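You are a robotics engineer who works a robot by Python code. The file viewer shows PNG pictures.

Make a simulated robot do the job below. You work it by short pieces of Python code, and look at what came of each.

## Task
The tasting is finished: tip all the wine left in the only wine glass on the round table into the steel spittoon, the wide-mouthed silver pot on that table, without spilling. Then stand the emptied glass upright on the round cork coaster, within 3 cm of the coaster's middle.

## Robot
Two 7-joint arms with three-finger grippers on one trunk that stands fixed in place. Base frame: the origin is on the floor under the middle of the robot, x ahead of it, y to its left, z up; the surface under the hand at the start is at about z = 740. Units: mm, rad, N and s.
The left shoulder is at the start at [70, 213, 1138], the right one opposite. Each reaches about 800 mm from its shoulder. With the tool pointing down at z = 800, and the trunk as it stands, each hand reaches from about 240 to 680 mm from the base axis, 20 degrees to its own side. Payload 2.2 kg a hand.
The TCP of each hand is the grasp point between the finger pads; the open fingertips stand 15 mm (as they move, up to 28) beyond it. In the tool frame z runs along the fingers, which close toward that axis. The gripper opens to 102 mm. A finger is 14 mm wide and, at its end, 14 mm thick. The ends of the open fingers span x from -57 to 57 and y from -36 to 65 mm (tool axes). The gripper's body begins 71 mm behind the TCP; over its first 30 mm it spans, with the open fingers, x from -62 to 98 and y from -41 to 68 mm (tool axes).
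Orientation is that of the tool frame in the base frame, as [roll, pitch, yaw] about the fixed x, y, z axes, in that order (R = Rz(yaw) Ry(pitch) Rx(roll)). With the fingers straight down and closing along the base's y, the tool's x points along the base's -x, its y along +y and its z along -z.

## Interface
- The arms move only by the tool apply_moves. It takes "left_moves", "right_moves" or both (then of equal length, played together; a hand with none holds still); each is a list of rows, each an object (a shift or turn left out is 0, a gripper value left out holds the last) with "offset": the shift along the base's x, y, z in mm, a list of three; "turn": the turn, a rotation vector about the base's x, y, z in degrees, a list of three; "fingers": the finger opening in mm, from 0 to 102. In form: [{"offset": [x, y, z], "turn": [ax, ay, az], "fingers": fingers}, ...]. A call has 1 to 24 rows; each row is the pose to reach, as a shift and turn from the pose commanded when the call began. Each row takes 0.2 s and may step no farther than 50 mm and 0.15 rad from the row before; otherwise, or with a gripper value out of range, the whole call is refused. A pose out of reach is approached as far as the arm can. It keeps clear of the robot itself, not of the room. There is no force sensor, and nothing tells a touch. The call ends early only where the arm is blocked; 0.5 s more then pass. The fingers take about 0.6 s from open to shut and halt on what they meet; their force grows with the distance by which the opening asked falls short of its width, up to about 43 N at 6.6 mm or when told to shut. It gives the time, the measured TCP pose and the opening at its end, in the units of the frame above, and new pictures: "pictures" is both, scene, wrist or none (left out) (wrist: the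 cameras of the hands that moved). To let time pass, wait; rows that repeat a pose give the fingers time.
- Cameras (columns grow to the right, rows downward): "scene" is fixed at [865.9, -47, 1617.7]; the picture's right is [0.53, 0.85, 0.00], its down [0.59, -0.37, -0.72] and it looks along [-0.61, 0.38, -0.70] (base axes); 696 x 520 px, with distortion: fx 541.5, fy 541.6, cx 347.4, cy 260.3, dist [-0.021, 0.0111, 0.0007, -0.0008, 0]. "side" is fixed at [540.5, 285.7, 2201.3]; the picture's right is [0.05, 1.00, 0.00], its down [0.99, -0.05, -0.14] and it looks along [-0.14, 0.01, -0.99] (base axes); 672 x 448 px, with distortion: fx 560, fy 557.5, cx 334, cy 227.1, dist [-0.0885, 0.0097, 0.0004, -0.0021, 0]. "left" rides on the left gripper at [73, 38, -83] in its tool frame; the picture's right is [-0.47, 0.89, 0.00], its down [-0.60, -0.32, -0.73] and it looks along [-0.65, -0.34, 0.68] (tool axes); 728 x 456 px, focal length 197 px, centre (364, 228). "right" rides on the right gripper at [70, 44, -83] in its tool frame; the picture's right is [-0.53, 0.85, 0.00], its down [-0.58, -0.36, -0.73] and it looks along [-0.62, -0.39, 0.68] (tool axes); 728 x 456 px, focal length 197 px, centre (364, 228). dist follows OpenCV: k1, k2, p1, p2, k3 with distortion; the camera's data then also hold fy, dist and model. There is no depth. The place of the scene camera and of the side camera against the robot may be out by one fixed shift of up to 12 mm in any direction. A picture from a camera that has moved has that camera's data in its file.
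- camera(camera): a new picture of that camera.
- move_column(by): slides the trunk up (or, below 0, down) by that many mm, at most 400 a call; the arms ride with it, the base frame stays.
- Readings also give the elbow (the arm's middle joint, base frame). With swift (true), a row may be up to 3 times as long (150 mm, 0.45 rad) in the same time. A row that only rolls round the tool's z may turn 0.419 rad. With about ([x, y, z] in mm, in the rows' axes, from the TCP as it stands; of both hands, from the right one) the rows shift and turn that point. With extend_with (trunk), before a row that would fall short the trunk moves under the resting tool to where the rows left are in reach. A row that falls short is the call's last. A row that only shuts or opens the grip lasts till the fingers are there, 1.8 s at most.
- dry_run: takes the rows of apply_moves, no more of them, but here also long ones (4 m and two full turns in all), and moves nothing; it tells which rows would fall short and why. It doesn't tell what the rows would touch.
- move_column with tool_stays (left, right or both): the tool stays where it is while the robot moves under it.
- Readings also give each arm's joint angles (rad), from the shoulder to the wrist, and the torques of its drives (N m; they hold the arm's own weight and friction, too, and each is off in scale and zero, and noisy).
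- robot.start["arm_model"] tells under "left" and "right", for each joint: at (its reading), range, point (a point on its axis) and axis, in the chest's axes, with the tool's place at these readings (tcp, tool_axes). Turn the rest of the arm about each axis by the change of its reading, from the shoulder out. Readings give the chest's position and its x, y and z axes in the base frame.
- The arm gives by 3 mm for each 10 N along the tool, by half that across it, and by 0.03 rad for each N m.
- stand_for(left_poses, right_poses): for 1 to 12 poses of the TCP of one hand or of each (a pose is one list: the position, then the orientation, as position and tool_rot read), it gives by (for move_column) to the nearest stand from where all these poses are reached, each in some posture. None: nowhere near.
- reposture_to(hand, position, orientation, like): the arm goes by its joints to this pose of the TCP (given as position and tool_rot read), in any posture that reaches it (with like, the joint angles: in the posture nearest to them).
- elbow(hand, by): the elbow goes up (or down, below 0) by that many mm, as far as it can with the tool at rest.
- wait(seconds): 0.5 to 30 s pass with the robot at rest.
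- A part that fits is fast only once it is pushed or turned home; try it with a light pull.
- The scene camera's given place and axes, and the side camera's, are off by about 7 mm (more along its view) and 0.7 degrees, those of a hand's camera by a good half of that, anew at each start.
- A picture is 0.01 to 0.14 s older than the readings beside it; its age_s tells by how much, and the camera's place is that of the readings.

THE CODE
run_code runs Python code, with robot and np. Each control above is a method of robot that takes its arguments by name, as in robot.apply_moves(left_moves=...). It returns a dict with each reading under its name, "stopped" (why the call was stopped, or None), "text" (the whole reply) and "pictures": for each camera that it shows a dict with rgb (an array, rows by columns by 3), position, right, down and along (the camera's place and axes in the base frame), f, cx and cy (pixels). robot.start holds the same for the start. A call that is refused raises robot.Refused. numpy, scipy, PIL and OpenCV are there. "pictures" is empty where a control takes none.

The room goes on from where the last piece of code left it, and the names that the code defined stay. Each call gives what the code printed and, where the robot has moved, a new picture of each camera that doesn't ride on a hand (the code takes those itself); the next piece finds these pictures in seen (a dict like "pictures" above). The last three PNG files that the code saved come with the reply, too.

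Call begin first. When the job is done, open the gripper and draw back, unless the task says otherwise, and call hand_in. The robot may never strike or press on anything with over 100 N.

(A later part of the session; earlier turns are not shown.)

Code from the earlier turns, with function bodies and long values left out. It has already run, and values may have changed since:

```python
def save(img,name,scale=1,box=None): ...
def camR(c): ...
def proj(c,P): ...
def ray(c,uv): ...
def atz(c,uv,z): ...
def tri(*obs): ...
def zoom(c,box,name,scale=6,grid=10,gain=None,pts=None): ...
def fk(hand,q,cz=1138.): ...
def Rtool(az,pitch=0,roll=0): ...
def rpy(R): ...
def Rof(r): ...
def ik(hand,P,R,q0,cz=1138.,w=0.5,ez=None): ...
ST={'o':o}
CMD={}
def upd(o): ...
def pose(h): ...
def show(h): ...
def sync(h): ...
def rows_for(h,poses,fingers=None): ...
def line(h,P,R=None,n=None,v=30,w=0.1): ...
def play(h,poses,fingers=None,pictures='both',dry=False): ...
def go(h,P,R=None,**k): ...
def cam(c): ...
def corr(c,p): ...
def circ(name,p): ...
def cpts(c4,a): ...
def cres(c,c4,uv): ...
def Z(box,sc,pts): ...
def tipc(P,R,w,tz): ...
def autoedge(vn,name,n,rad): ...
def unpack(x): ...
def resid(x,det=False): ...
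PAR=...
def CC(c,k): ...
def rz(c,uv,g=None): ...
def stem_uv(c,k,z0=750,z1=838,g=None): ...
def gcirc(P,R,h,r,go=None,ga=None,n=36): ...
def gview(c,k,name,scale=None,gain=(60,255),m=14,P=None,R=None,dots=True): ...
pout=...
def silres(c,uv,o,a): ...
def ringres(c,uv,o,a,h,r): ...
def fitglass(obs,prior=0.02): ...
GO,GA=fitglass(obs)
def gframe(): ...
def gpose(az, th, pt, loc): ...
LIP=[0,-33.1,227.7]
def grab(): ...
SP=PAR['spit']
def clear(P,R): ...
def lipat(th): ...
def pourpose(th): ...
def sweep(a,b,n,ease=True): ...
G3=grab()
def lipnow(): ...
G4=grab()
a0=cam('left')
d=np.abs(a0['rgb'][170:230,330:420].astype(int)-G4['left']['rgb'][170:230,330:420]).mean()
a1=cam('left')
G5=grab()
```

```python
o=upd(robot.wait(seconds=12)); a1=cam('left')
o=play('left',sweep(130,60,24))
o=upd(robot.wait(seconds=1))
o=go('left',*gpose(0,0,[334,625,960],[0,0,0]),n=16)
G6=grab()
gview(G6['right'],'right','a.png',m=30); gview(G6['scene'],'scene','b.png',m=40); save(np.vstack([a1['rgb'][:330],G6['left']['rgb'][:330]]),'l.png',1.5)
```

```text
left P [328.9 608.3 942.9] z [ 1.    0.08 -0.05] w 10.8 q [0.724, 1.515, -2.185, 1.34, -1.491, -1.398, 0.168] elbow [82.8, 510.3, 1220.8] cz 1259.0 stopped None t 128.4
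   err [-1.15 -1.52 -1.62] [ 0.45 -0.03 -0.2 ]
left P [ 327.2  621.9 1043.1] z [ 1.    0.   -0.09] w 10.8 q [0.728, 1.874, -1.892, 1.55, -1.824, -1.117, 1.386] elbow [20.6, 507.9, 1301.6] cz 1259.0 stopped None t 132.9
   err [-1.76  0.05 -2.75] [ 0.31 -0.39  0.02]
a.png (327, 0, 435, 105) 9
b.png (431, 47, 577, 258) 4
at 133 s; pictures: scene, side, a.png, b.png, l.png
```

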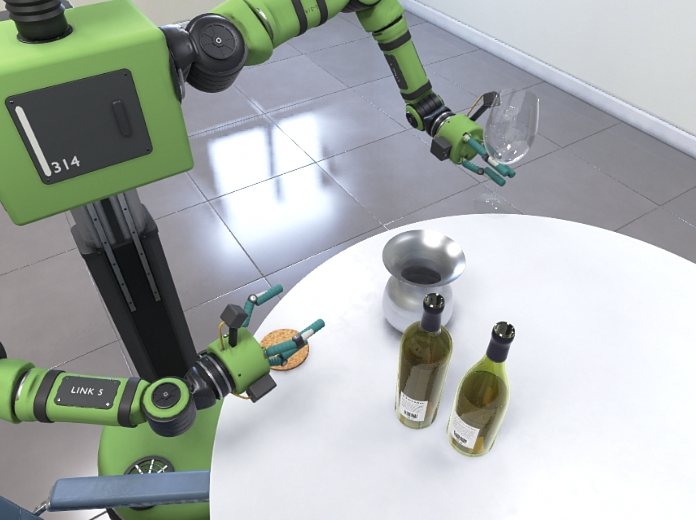

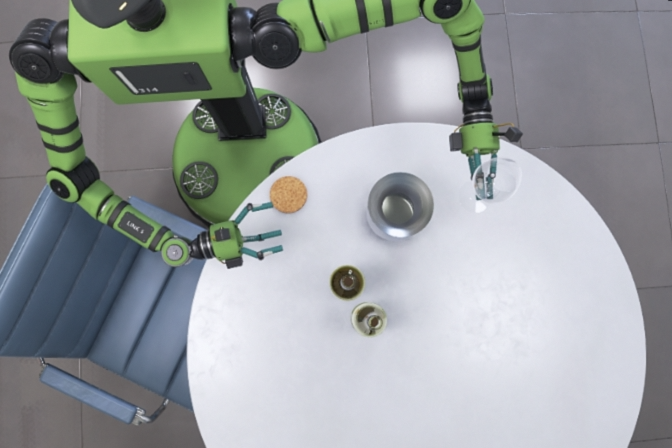

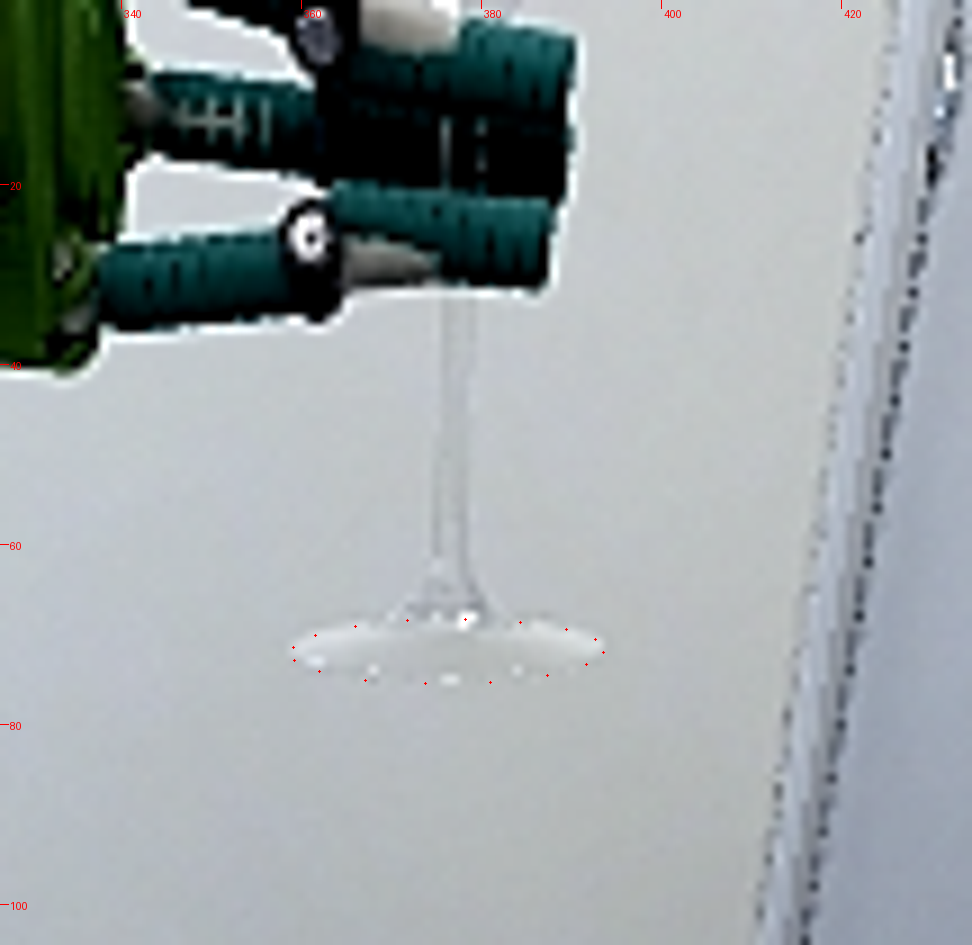

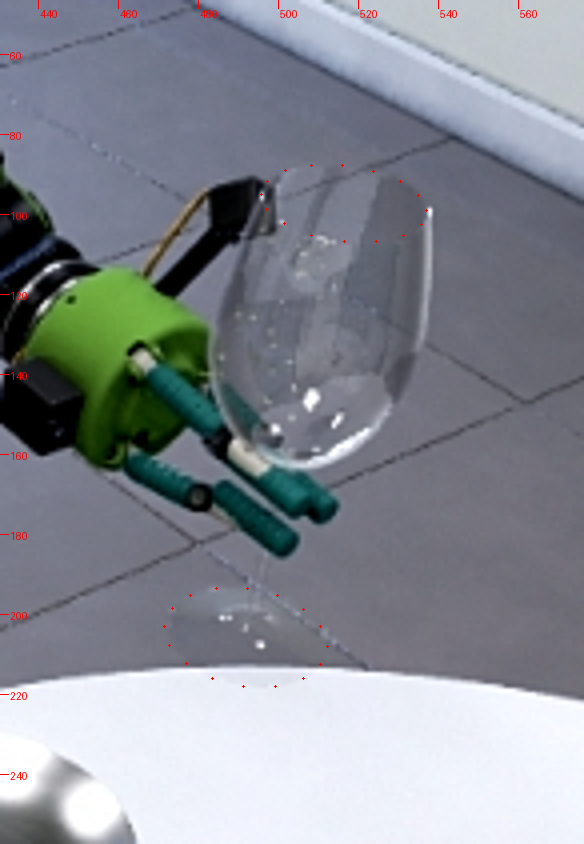

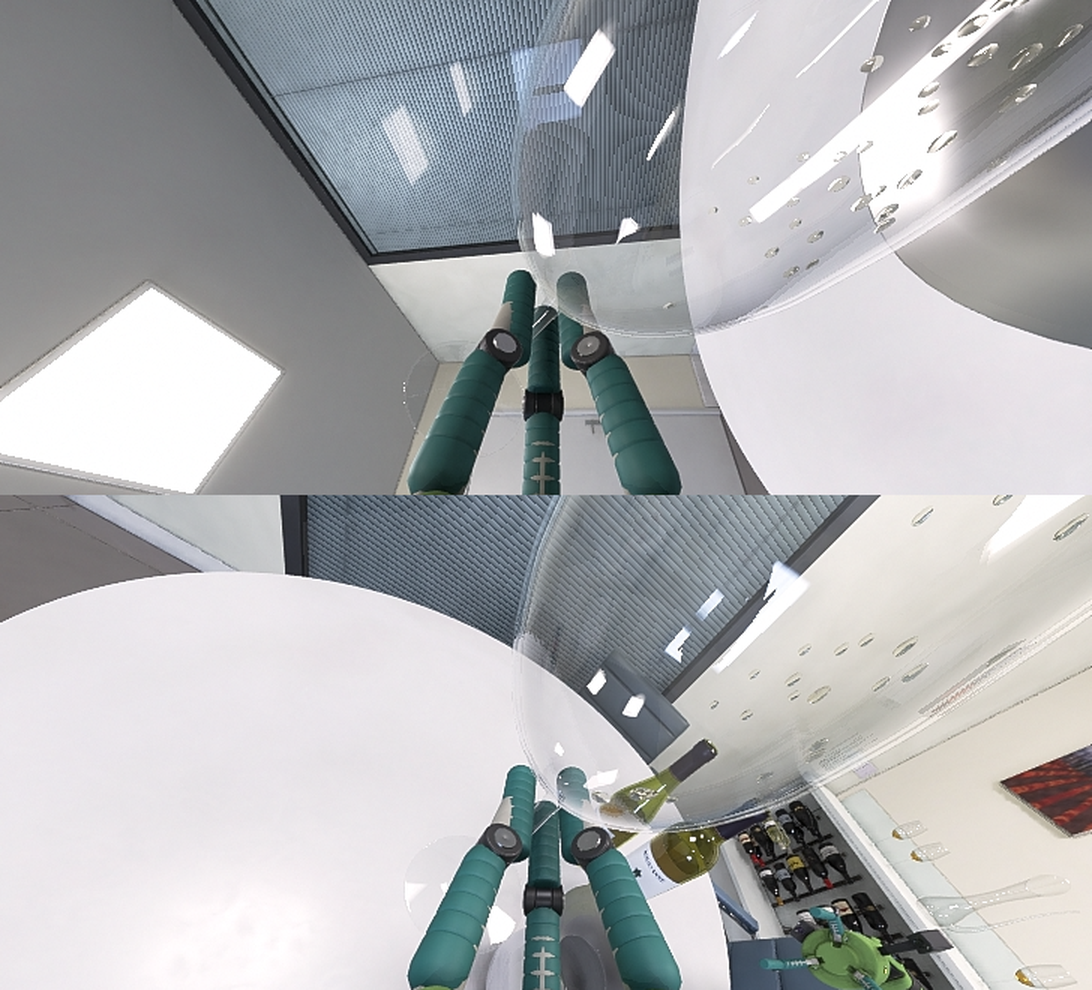

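```python
o=go('right',[420,0,960],Rtool(115,0,-32))
CO=PAR['coaster']
path=[gpose(-25,0,[325,400,965],[0,0,0]),gpose(-55,0,[CO[0],CO[1],950],[0,0,0]),gpose(-55,0,[CO[0],CO[1],745],[0,0,0])]
play('left',path,dry=True)
q=np.array(ST['o']['left_joint angles']);cz=ST['o']['chest position'][2]
for P,R in path:
    q,e=ik('left',P,R,q,cz=cz);print(e,q,fk('left',q,cz)[2][[3,5]].round().tolist())
o=go('left',*path[0],n=16)
```

```text
right P [421.   -0.2 960.1] z [-0.42  0.91 -0.  ] w 97.8 q [0.735, 0.398, -1.045, 1.031, -0.695, 1.48, -2.412] elbow [272.3, -308.9, 1055.9] cz 1259.0 stopped None t 135.1
   err [ 1.  -0.2  0.1] [-0.14 -0.15 -0.03]
every row is in reach
0.0011479389834366867 [ 0.69  1.96 -1.84  2.1  -2.09 -1.01  1.1 ] [[7.0, 502.0, 1324.0], [126.0, 489.0, 1071.0]]
0.0007042773322701066 [ 0.63  1.75 -1.86  2.41 -2.38 -0.73  0.88] [[48.0, 515.0, 1275.0], [136.0, 366.0, 1056.0]]
0.0026611622013178664 [ 0.36  1.11 -1.85  1.63 -2.3  -1.05  0.78] [[119.0, 472.0, 1109.0], [136.0, 366.0, 851.0]]
left P [ 317.5  398.6 1049.4] z [ 0.9  -0.42 -0.09] w 10.8 q [0.656, 1.97, -1.824, 2.112, -2.084, -1.018, 1.084] elbow [6.9, 501.3, 1320.2] cz 1254.8 stopped None t 138.7
   err [-1.6  -0.68 -1.45] [ 0.38 -0.12  0.01]
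at 139 s; pictures: scene, side
```

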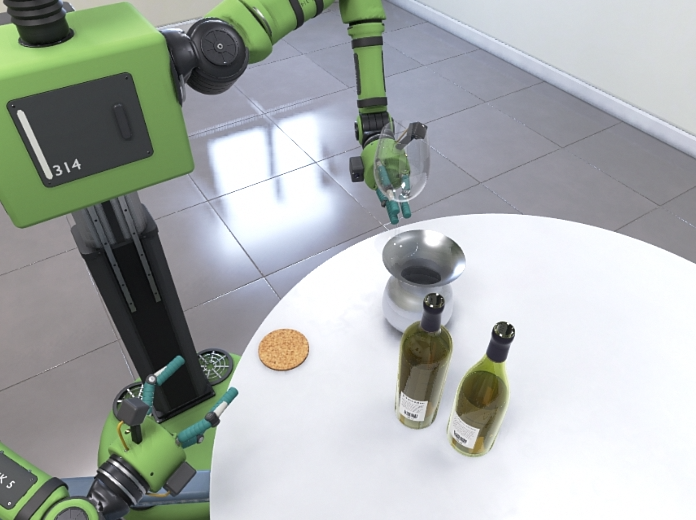

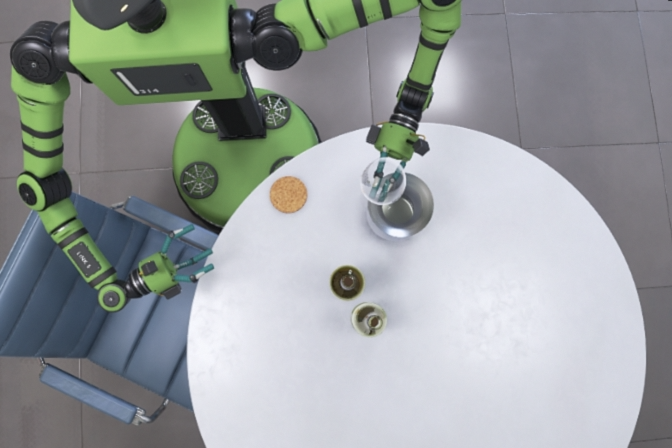

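```python
o=go('left',*gpose(-45,0,[290,270,950],[0,0,0]),n=12)
o=go('left',*gpose(-55,0,[CO[0],CO[1],860],[0,0,0]),n=12)
o=go('left',*gpose(-55,0,[CO[0],CO[1],772],[0,0,0]),n=12)
o=go('right',[400,10,900],Rtool(112,0,-32))
G7=grab()
P,R=pose('left'); print('foot',P+R@GO,np.round(R@GA,3),o['left_joint torques'])
gview(G7['right'],'right','a.png',m=40); gview(G7['scene'],'scene','b.png',m=30,gain=(100,255))
c=G7['left']; zoom(c,(200,100,560,400),'l.png',3,grid=20,pts=np.vstack([proj(CC(c,'left'),gcirc(P,R,2,38.45)),proj(CC(c,'left'),cpts(CO,np.linspace(0,6.28,40)))]))
```

```text
left P [ 282.4  270.7 1035. ] z [ 0.7  -0.71 -0.09] w 10.8 q [0.557, 1.854, -1.777, 2.279, -2.311, -0.913, 0.974] elbow [34.7, 510.7, 1298.5] cz 1254.8 stopped None t 141.6
   err [-1.81 -0.64 -0.85] [ 0.13 -0.41 -0.24]
left P [256.6 191.1 944. ] z [ 0.57 -0.81 -0.09] w 10.8 q [0.475, 1.466, -1.847, 2.122, -2.3, -0.867, 0.73] elbow [89.2, 508.8, 1200.0] cz 1254.8 stopped None t 144.6
   err [-1.71 -0.45 -1.85] [ 0.09 -0.2   0.27]
left P [255.5 194.  856. ] z [ 0.57 -0.81 -0.09] w 10.8 q [0.44, 1.192, -1.918, 1.752, -2.267, -1.033, 0.728] elbow [117.8, 487.0, 1127.7] cz 1257.3 stopped None t 147.3
   err [-2.81  2.45 -1.85] [-0.02 -0.2   0.27]
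right P [400.7   9.5 899.4] z [-0.38  0.93 -0.  ] w 97.8 q [0.639, 0.342, -1.049, 0.922, -0.728, 1.457, -2.552] elbow [254.7, -291.3, 1030.7] cz 1257.3 stopped None t 148.6
   err [ 0.7 -0.5 -0.6] [ 0.02 -0.14  0.09]
foot [261.1  191.49 769.86] [-0. -0.  1.] [3.69, 7.6, 2.21, 3.66, -0.42, -1.83, 0.03]
a.png (224, 0, 391, 232) 4
b.png (220, 210, 332, 384) 5
at 149 s; pictures: scene, side, a.png, b.png, l.png
```

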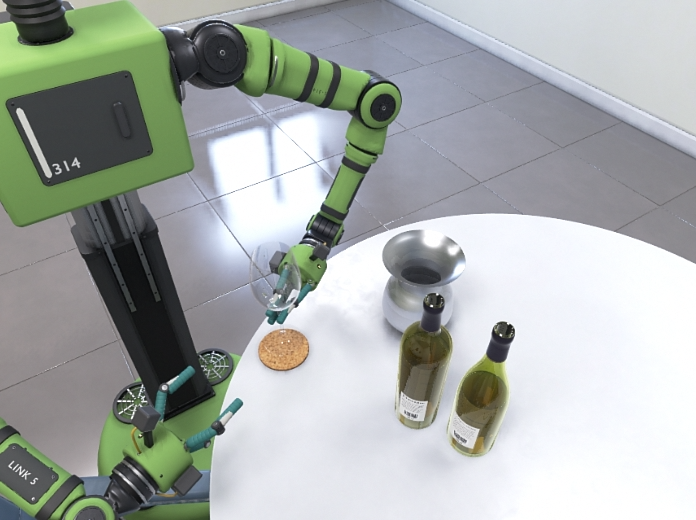

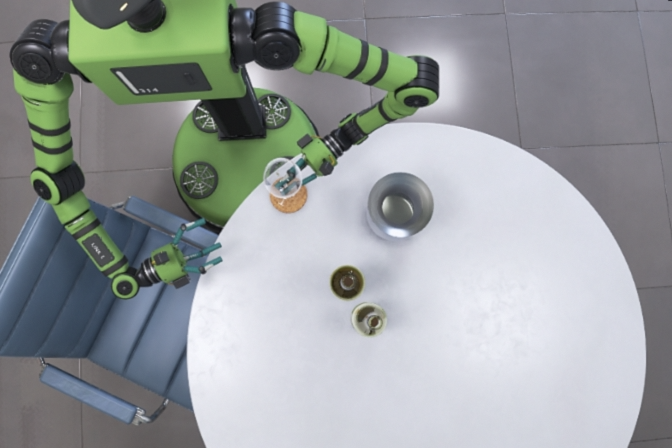

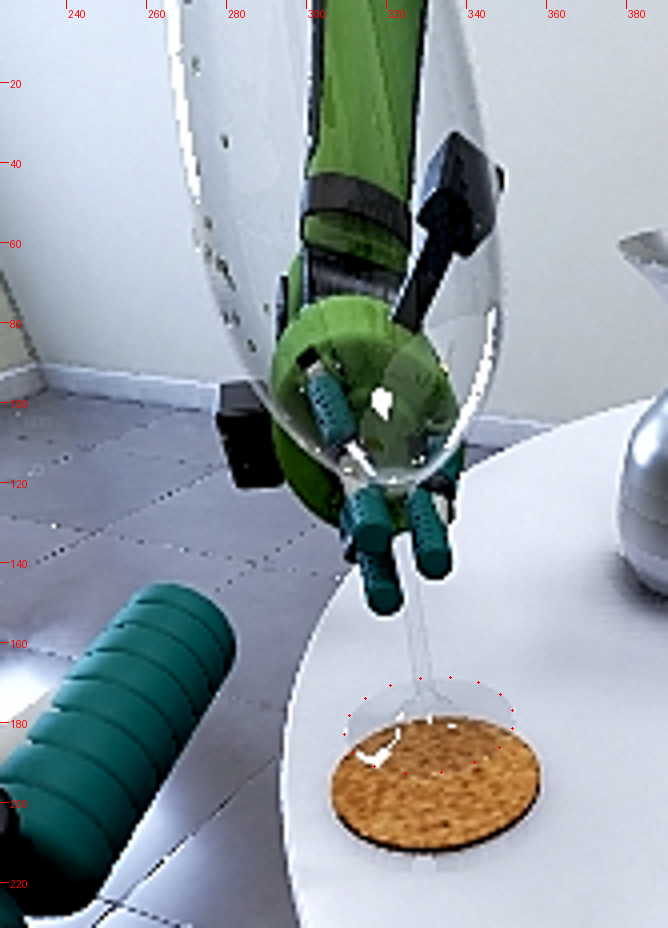

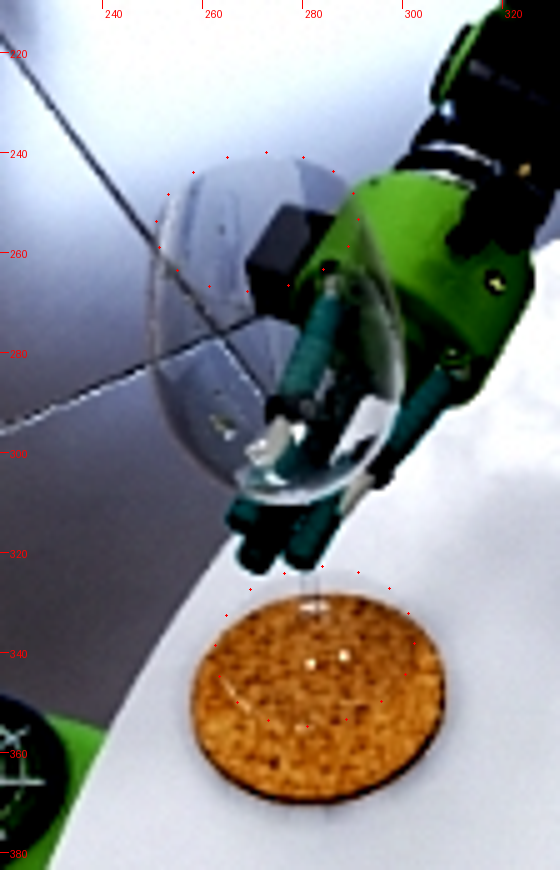

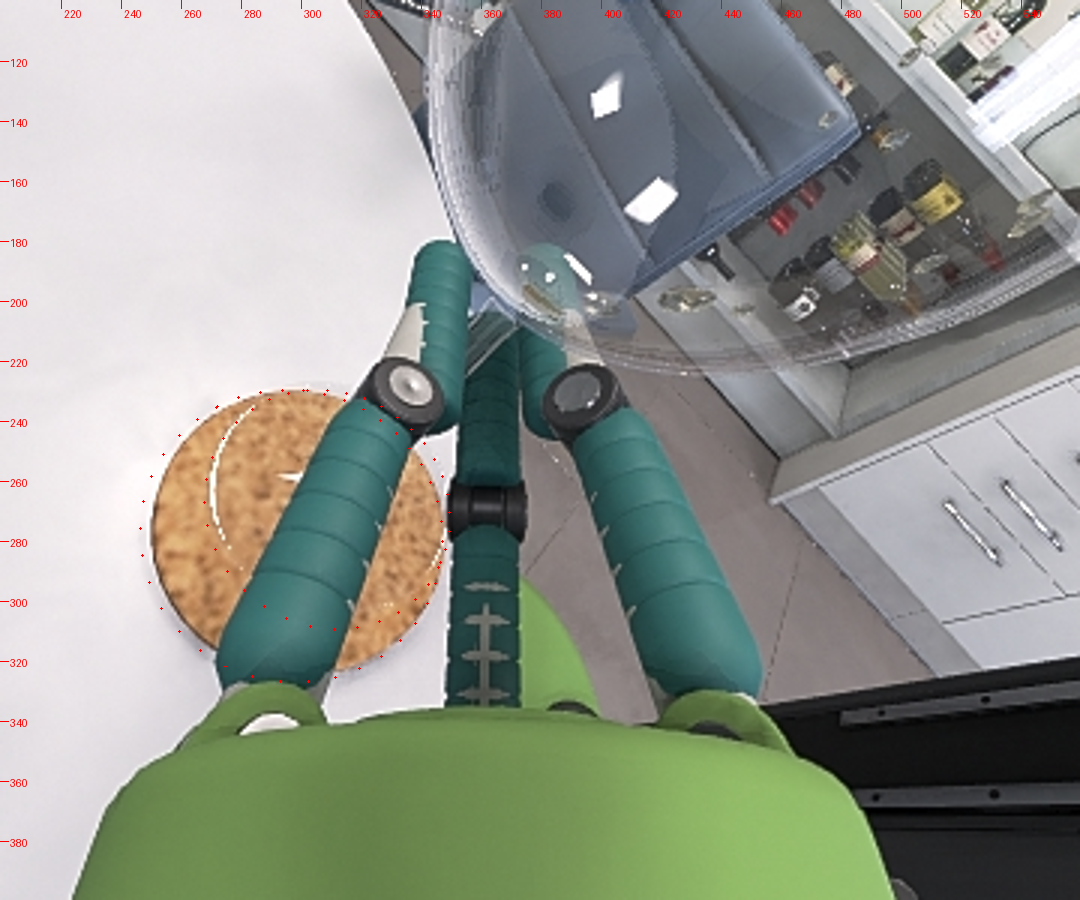

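```python
for z in (755,751,749,747.5,746,744.5,743,741.5):
    o=robot_o=go('left',*gpose(-55,0,[CO[0]+0.5,CO[1]-0.5,z],[0,0,0]),n=5 if z==755 else 3,pictures='none')
    T=np.array(o['left_joint torques']); P,R=pose('left')
    print('>>',z,'foot',P+R@GO,np.round(R@GA,3),T)
    if z==755: Tr=T
    elif T[5]-Tr[5]>0.6: break
G8=grab()
gview(G8['right'],'right','a.png',m=40)
```

```text
left P [256.9 189.8 838.6] z [ 0.57 -0.81 -0.09] w 10.8 q [0.422, 1.138, -1.915, 1.677, -2.26, -1.056, 0.737] elbow [124.2, 475.6, 1115.9] cz 1257.3 stopped None t 150.1
   err [-1.91 -1.25 -2.25] [ 0.06 -0.15  0.22]
>> 755 foot [262.6  187.59 752.76] [-0. -0.  1.] [ 3.4   7.71  2.31  3.34 -0.35 -1.82  0.03]
left P [257.9 189.  834.5] z [ 0.57 -0.81 -0.09] w 10.8 q [0.419, 1.124, -1.913, 1.662, -2.258, -1.061, 0.738] elbow [124.9, 473.2, 1111.1] cz 1257.3 stopped None t 151.0
   err [-0.91 -2.05 -2.35] [-0.02 -0.2   0.16]
>> 751 foot [263.68 186.66 748.67] [-0.  0.  1.] [ 3.61  7.71  2.56  3.41 -0.3  -1.8   0.07]
left P [258.3 188.8 832.8] z [ 0.58 -0.81 -0.09] w 10.8 q [0.415, 1.117, -1.913, 1.649, -2.258, -1.065, 0.74] elbow [123.7, 470.8, 1108.0] cz 1257.3 stopped None t 151.7
   err [-0.51 -2.25 -2.05] [ 0.06 -0.15  0.33]
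>> 749 foot [264.01 186.6  746.96] [-0. -0.  1.] [ 3.3   7.08  2.19  3.29 -0.34 -1.83  0.07]
left P [258.8 189.  832.4] z [ 0.58 -0.81 -0.09] w 10.8 q [0.414, 1.112, -1.911, 1.644, -2.257, -1.065, 0.738] elbow [123.8, 470.8, 1107.6] cz 1257.3 stopped None t 152.6
   err [-0.01 -2.05 -0.95] [ 0.06 -0.15  0.33]
>> 747.5 foot [264.51 186.8  746.56] [-0. -0.  1.] [ 3.84  7.21  2.06  3.53 -0.41 -1.82  0.05]
left P [258.6 189.  829.9] z [ 0.58 -0.81 -0.09] w 10.8 q [0.412, 1.108, -1.913, 1.635, -2.26, -1.072, 0.744] elbow [125.6, 469.9, 1108.4] cz 1257.3 stopped None t 153.6
   err [-0.21 -2.05 -1.95] [ 0.06 -0.15  0.33]
>> 746 foot [264.31 186.8  744.06] [-0. -0.  1.] [ 3.44  7.4   2.2   3.36 -0.39 -1.88  0.02]
left P [257.4 191.4 830.2] z [ 0.58 -0.81 -0.09] w 10.8 q [0.41, 1.108, -1.913, 1.628, -2.26, -1.077, 0.745] elbow [125.6, 469.9, 1108.4] cz 1257.3 stopped None t 154.7
   err [-1.41  0.35 -0.15] [ 0.05 -0.22  0.3 ]
>> 744.5 foot [263.22 189.18 744.37] [-0. -0.  1.] [ 2.4   7.45  1.48  2.67 -0.27 -0.8  -0.02]
a.png (233, 0, 393, 245) 4
at 155 s; pictures: scene, side, a.png
```

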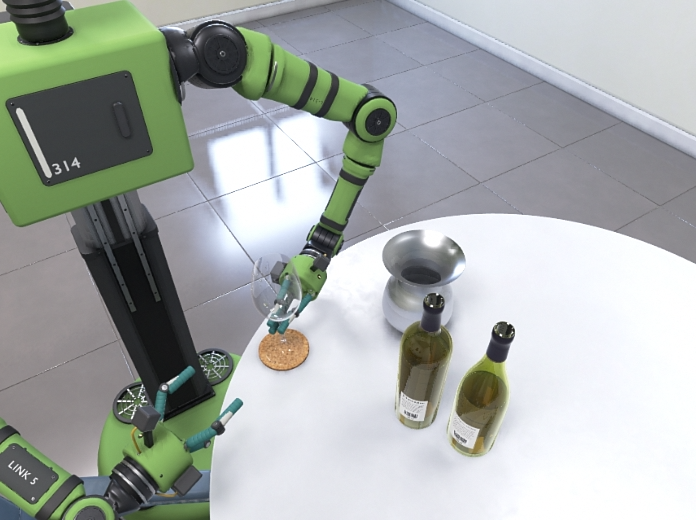

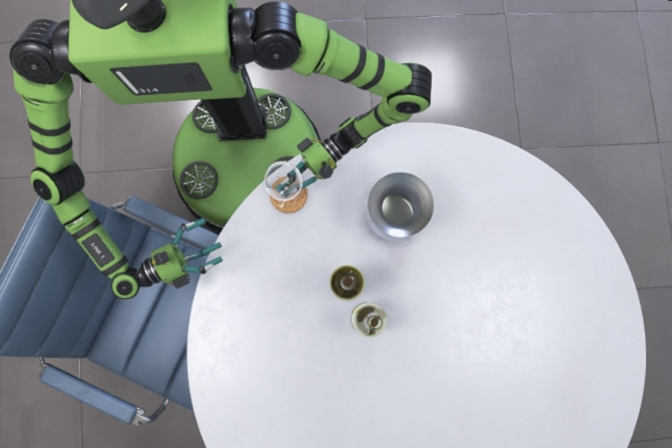

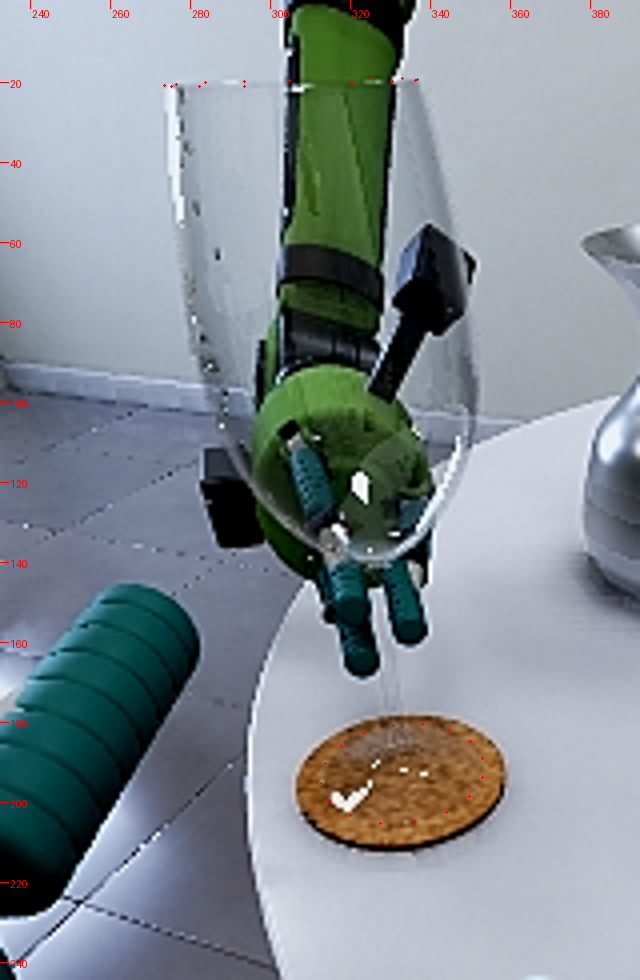

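```python
Pp,Rp=CMD['left']
o=play('left',[(Pp+[0,0,-1],Rp)]*4,fingers=17.5); print(o['left_joint torques']); b0=cam('right')
o=go('left',Pp+[0,0,-7],Rp,n=4); print(o['left_joint torques']); b1=cam('right')
o=play('left',[CMD['left']]*2,fingers=24); b2=cam('right')
o=go('left',Pp+[0,0,-22],Rp,n=5); print(o['left_joint torques']); b3=cam('right')
save(np.hstack([b['rgb'][10:225,265:365] for b in (G8['right'],b0,b1,b2,b3)]),'a.png',3.4)
cl=cam('left'); zoom(cl,(230,100,520,340),'l.png',3,grid=20)
```

```text
left P [258.8 191.2 827.9] z [ 0.58 -0.81 -0.09] w 15.4 q [0.407, 1.101, -1.913, 1.62, -2.26, -1.082, 0.747] elbow [122.4, 468.5, 1105.4] cz 1257.3 stopped None t 155.6
   err [-0.01  0.15 -1.45] [ 0.05 -0.22  0.42]
[3.85, 8.02, 1.85, 3.3, -0.3, -1.43, 0.06]
left P [256.4 189.8 822.1] z [ 0.58 -0.81 -0.09] w 15.4 q [0.4, 1.082, -1.911, 1.592, -2.258, -1.091, 0.749] elbow [123.7, 465.7, 1098.4] cz 1257.3 stopped None t 156.9
   err [-2.41 -1.25 -1.25] [-0.03 -0.28  0.36]
[3.05, 7.5, 1.78, 2.68, -0.29, -1.53, 0.11]
left P [256.3 189.7 822. ] z [ 0.58 -0.81 -0.09] w 21.6 q [0.4, 1.082, -1.911, 1.592, -2.258, -1.091, 0.749] elbow [123.7, 465.7, 1098.4] cz 1257.3 stopped None t 157.6
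   err [-2.51 -1.35 -1.35] [-0.03 -0.28  0.36]
left P [257.9 190.9 807.5] z [ 0.58 -0.81 -0.09] w 21.6 q [0.384, 1.035, -1.909, 1.511, -2.26, -1.122, 0.77] elbow [129.5, 459.0, 1090.9] cz 1257.3 stopped None t 158.9
   err [-0.91 -0.15 -0.85] [-0.03 -0.28  0.36]
[2.97, 7.25, 2.24, 2.49, -0.19, -1.4, 0.07]
at 159 s; pictures: scene, side, a.png, l.png
```

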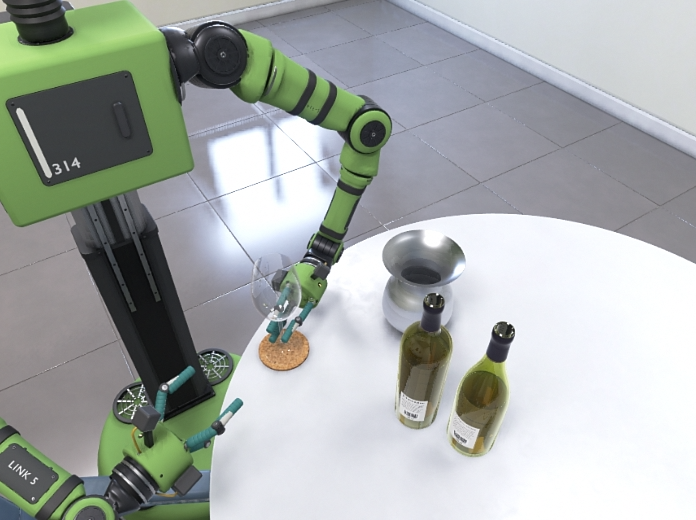

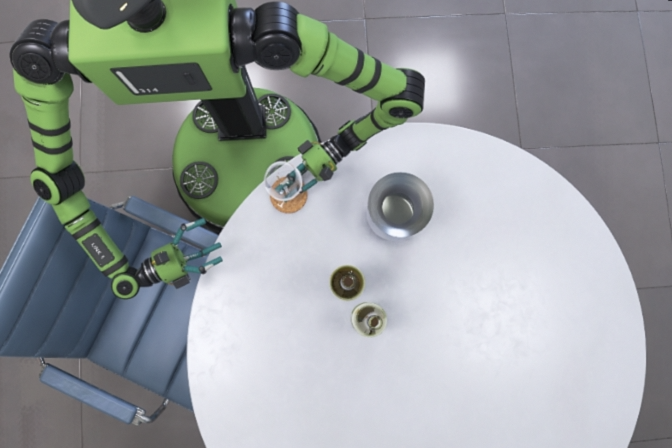

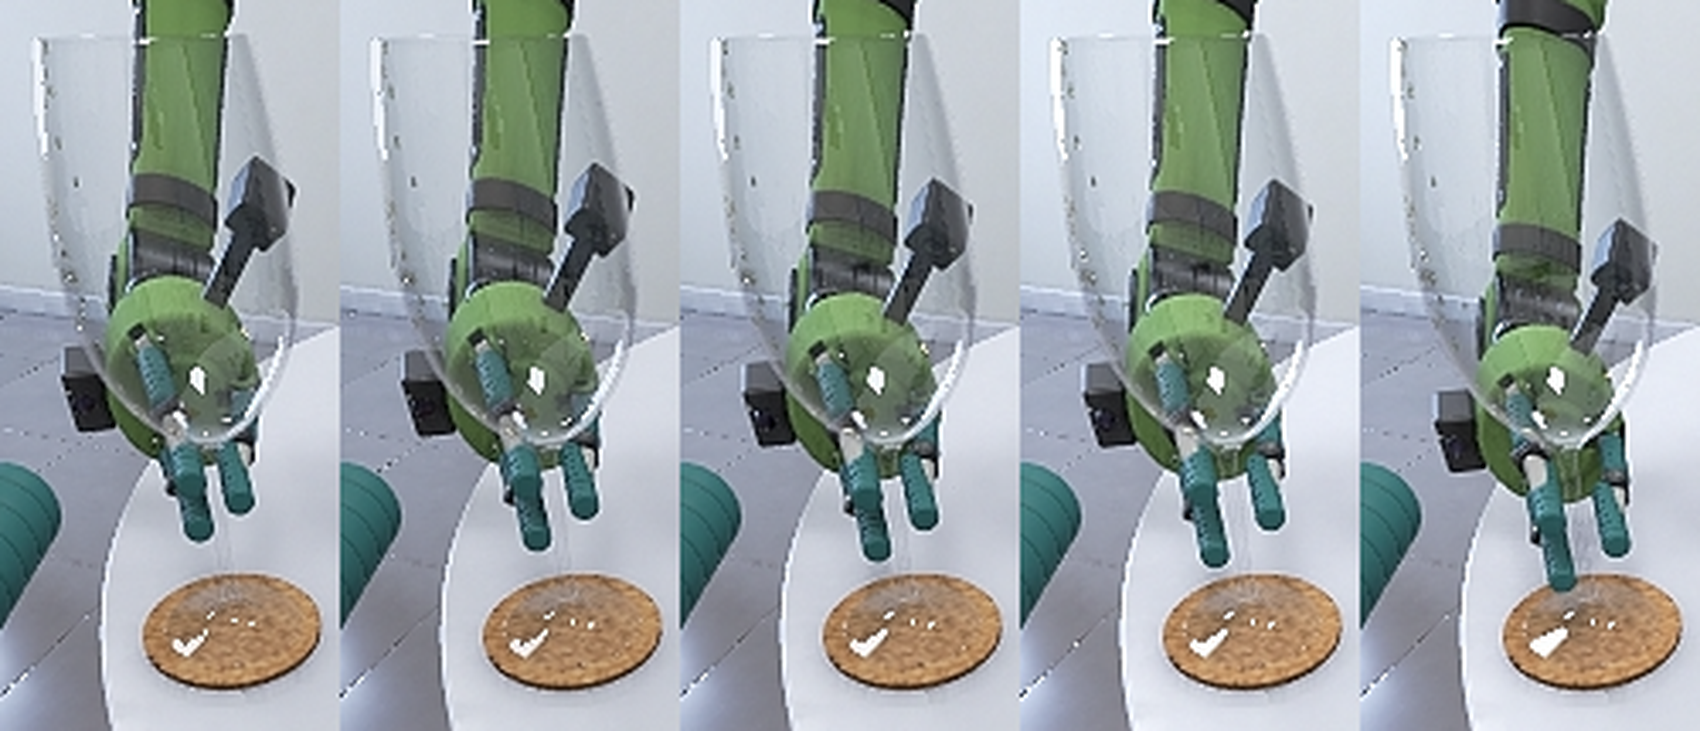

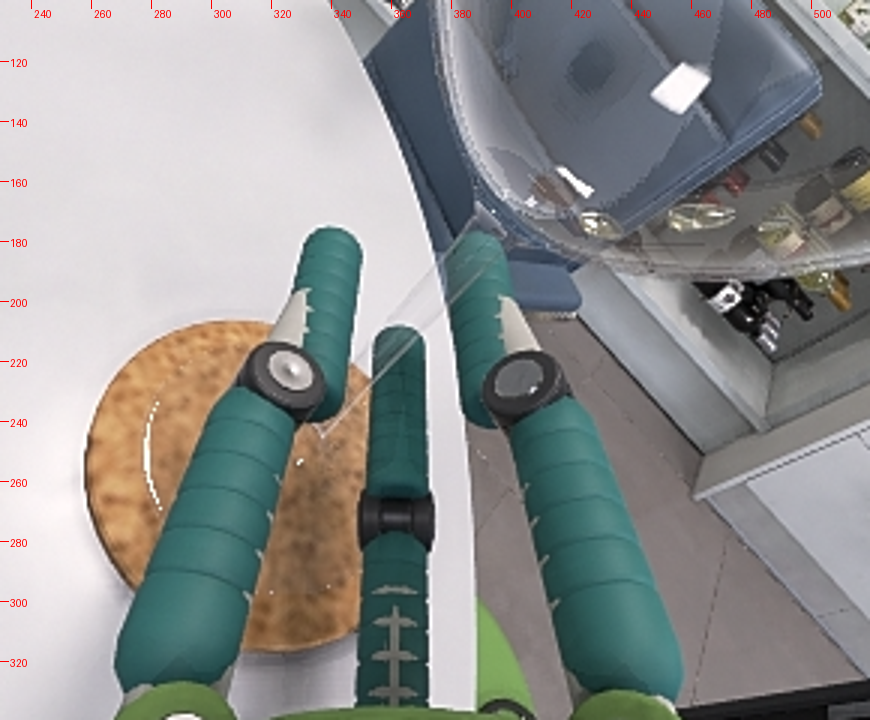

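```python
f2=np.array([np.cos(np.radians(-55)),np.sin(np.radians(-55)),0]); l2=np.array([-f2[1],f2[0],0])
o=play('left',[(Pp+[0,0,-24],Rp)]*2,fingers=33)
o=play('left',[(Pp+[0,0,-26]-1.5*l2,Rp)]*2,fingers=44)
Pq=CMD['left'][0]
o=go('left',Pq-45*f2,Rp,n=9)
o=go('left',Pq-125*f2+[0,0,15],Rp,n=8)
cl=cam('left'); save(cl['rgb'],'l.png',1.5)
cr=cam('right'); save(cr['rgb'],'r.png',1.5)
```

```text
left P [258.2 192.4 804.7] z [ 0.58 -0.81 -0.09] w 30.9 q [0.382, 1.03, -1.909, 1.503, -2.26, -1.127, 0.771] elbow [130.0, 459.3, 1087.1] cz 1257.3 stopped None t 159.7
   err [-0.61  1.35 -1.65] [-0.03 -0.28  0.36]
left P [255.  190.4 802.5] z [ 0.57 -0.81 -0.09] w 41.6 q [0.375, 1.023, -1.909, 1.496, -2.258, -1.131, 0.768] elbow [125.4, 457.7, 1085.6] cz 1257.3 stopped None t 160.2
   err [-2.59  0.21 -1.85] [-0.16 -0.36  0.22]
left P [231.8 226.7 801.4] z [ 0.58 -0.81 -0.09] w 41.6 q [0.332, 1.065, -1.932, 1.429, -2.3, -1.243, 0.803] elbow [115.8, 464.2, 1091.4] cz 1257.3 stopped None t 162.4
   err [ 0.03 -0.35 -2.95] [-0.11 -0.25  0.33]
left P [184.5 292.9 816.8] z [ 0.58 -0.81 -0.09] w 41.6 q [0.25, 1.157, -1.967, 1.333, -2.356, -1.443, 0.845] elbow [95.6, 479.2, 1116.0] cz 1257.3 stopped None t 164.6
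   err [-1.39  0.32 -2.55] [-0.11 -0.25  0.33]
at 165 s; pictures: scene, side, l.png, r.png
```

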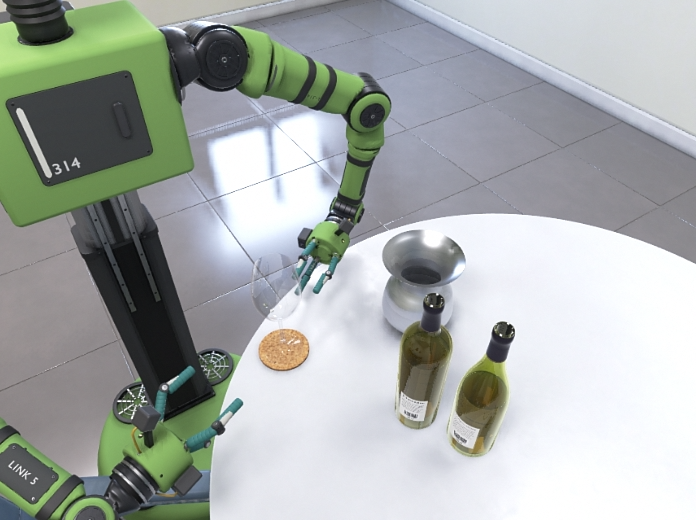

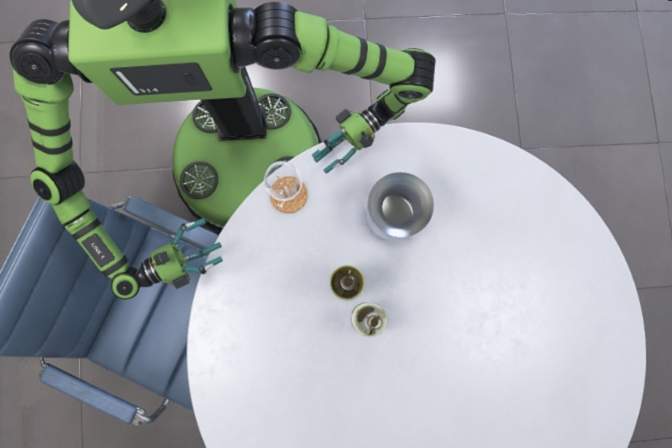

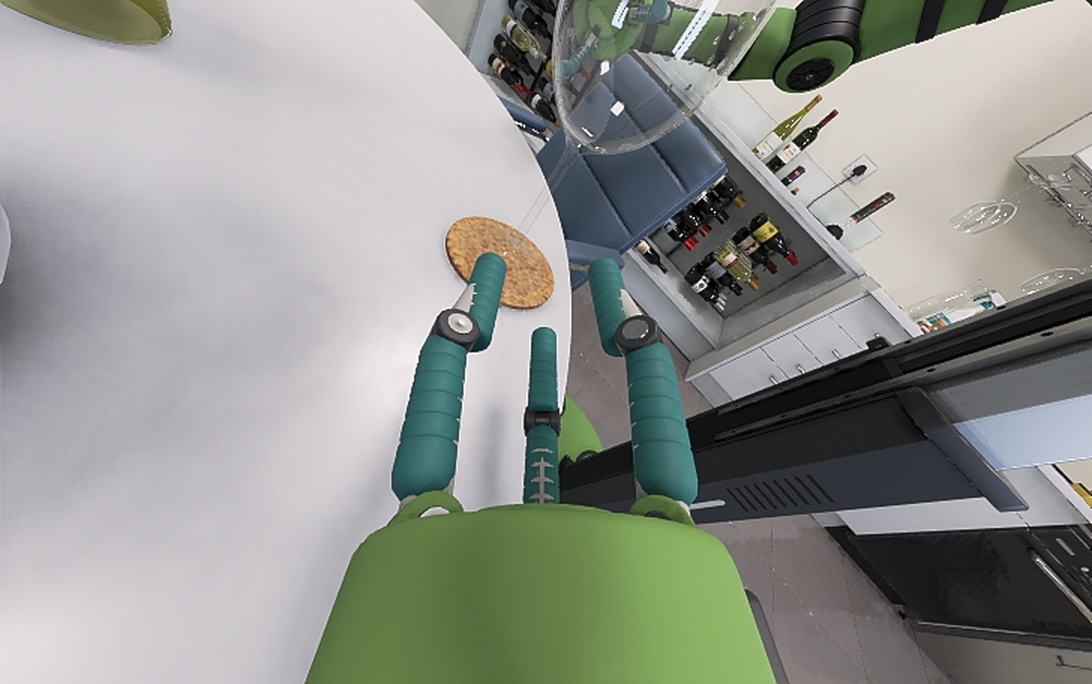

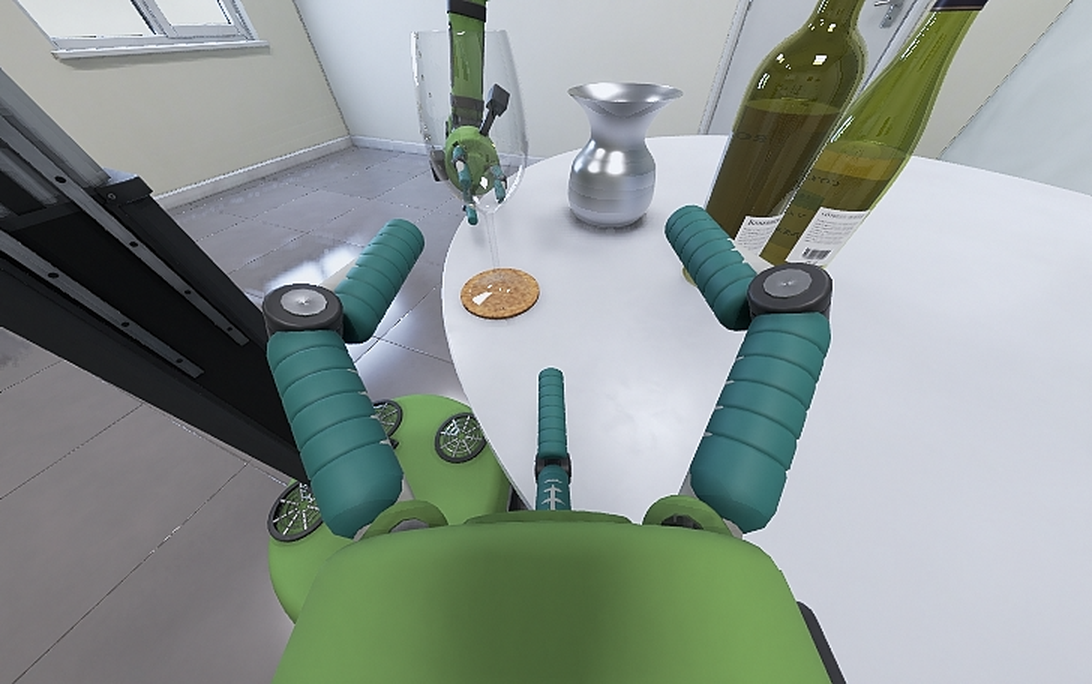

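```python
o=go('left',[175,370,930],Rp,n=10)
o=upd(robot.move_column(by=110)); sync('left'); sync('right')
o=play('left',[CMD['left']]*2,fingers=100)
o=upd(robot.wait(seconds=2))
F=grab()
ring=np.vstack([cpts([CO[0],CO[1],746.3,38.45],np.linspace(0,6.28,16)),cpts([CO[0],CO[1],972,33.1],np.linspace(0,6.28,16))])
zoom(F['scene'],(230,215,540,470),'a.png',4,grid=20,gain=(60,255),pts=proj(CC(F['scene'],'scene'),ring))
zoom(F['side'],(240,130,480,370),'b.png',4,grid=20,gain=(60,255),pts=proj(CC(F['side'],'side'),ring))
zoom(F['right'],(260,70,480,280),'c.png',5,grid=20,pts=proj(CC(F['right'],'right'),ring))
```

```text
left P [173.  370.9 928.4] z [ 0.58 -0.81 -0.09] w 41.6 q [0.312, 1.559, -1.953, 1.559, -2.517, -1.524, 0.986] elbow [70.3, 516.1, 1225.8] cz 1257.3 stopped None t 167.0
   err [-2.   0.9 -1.6] [-0.11 -0.25  0.33]
left P [ 172.4  369.3 1038.6] z [ 0.58 -0.81 -0.09] w 97.5 q [0.387, 1.573, -2.025, 1.574, -2.522, -1.518, 0.988] elbow [66.2, 513.8, 1332.7] cz 1363.6 stopped None t 170.2
   err [-0.1 -0.2  0.5] [0. 0. 0.]
at 172 s; pictures: scene, side, a.png, b.png, c.png
```

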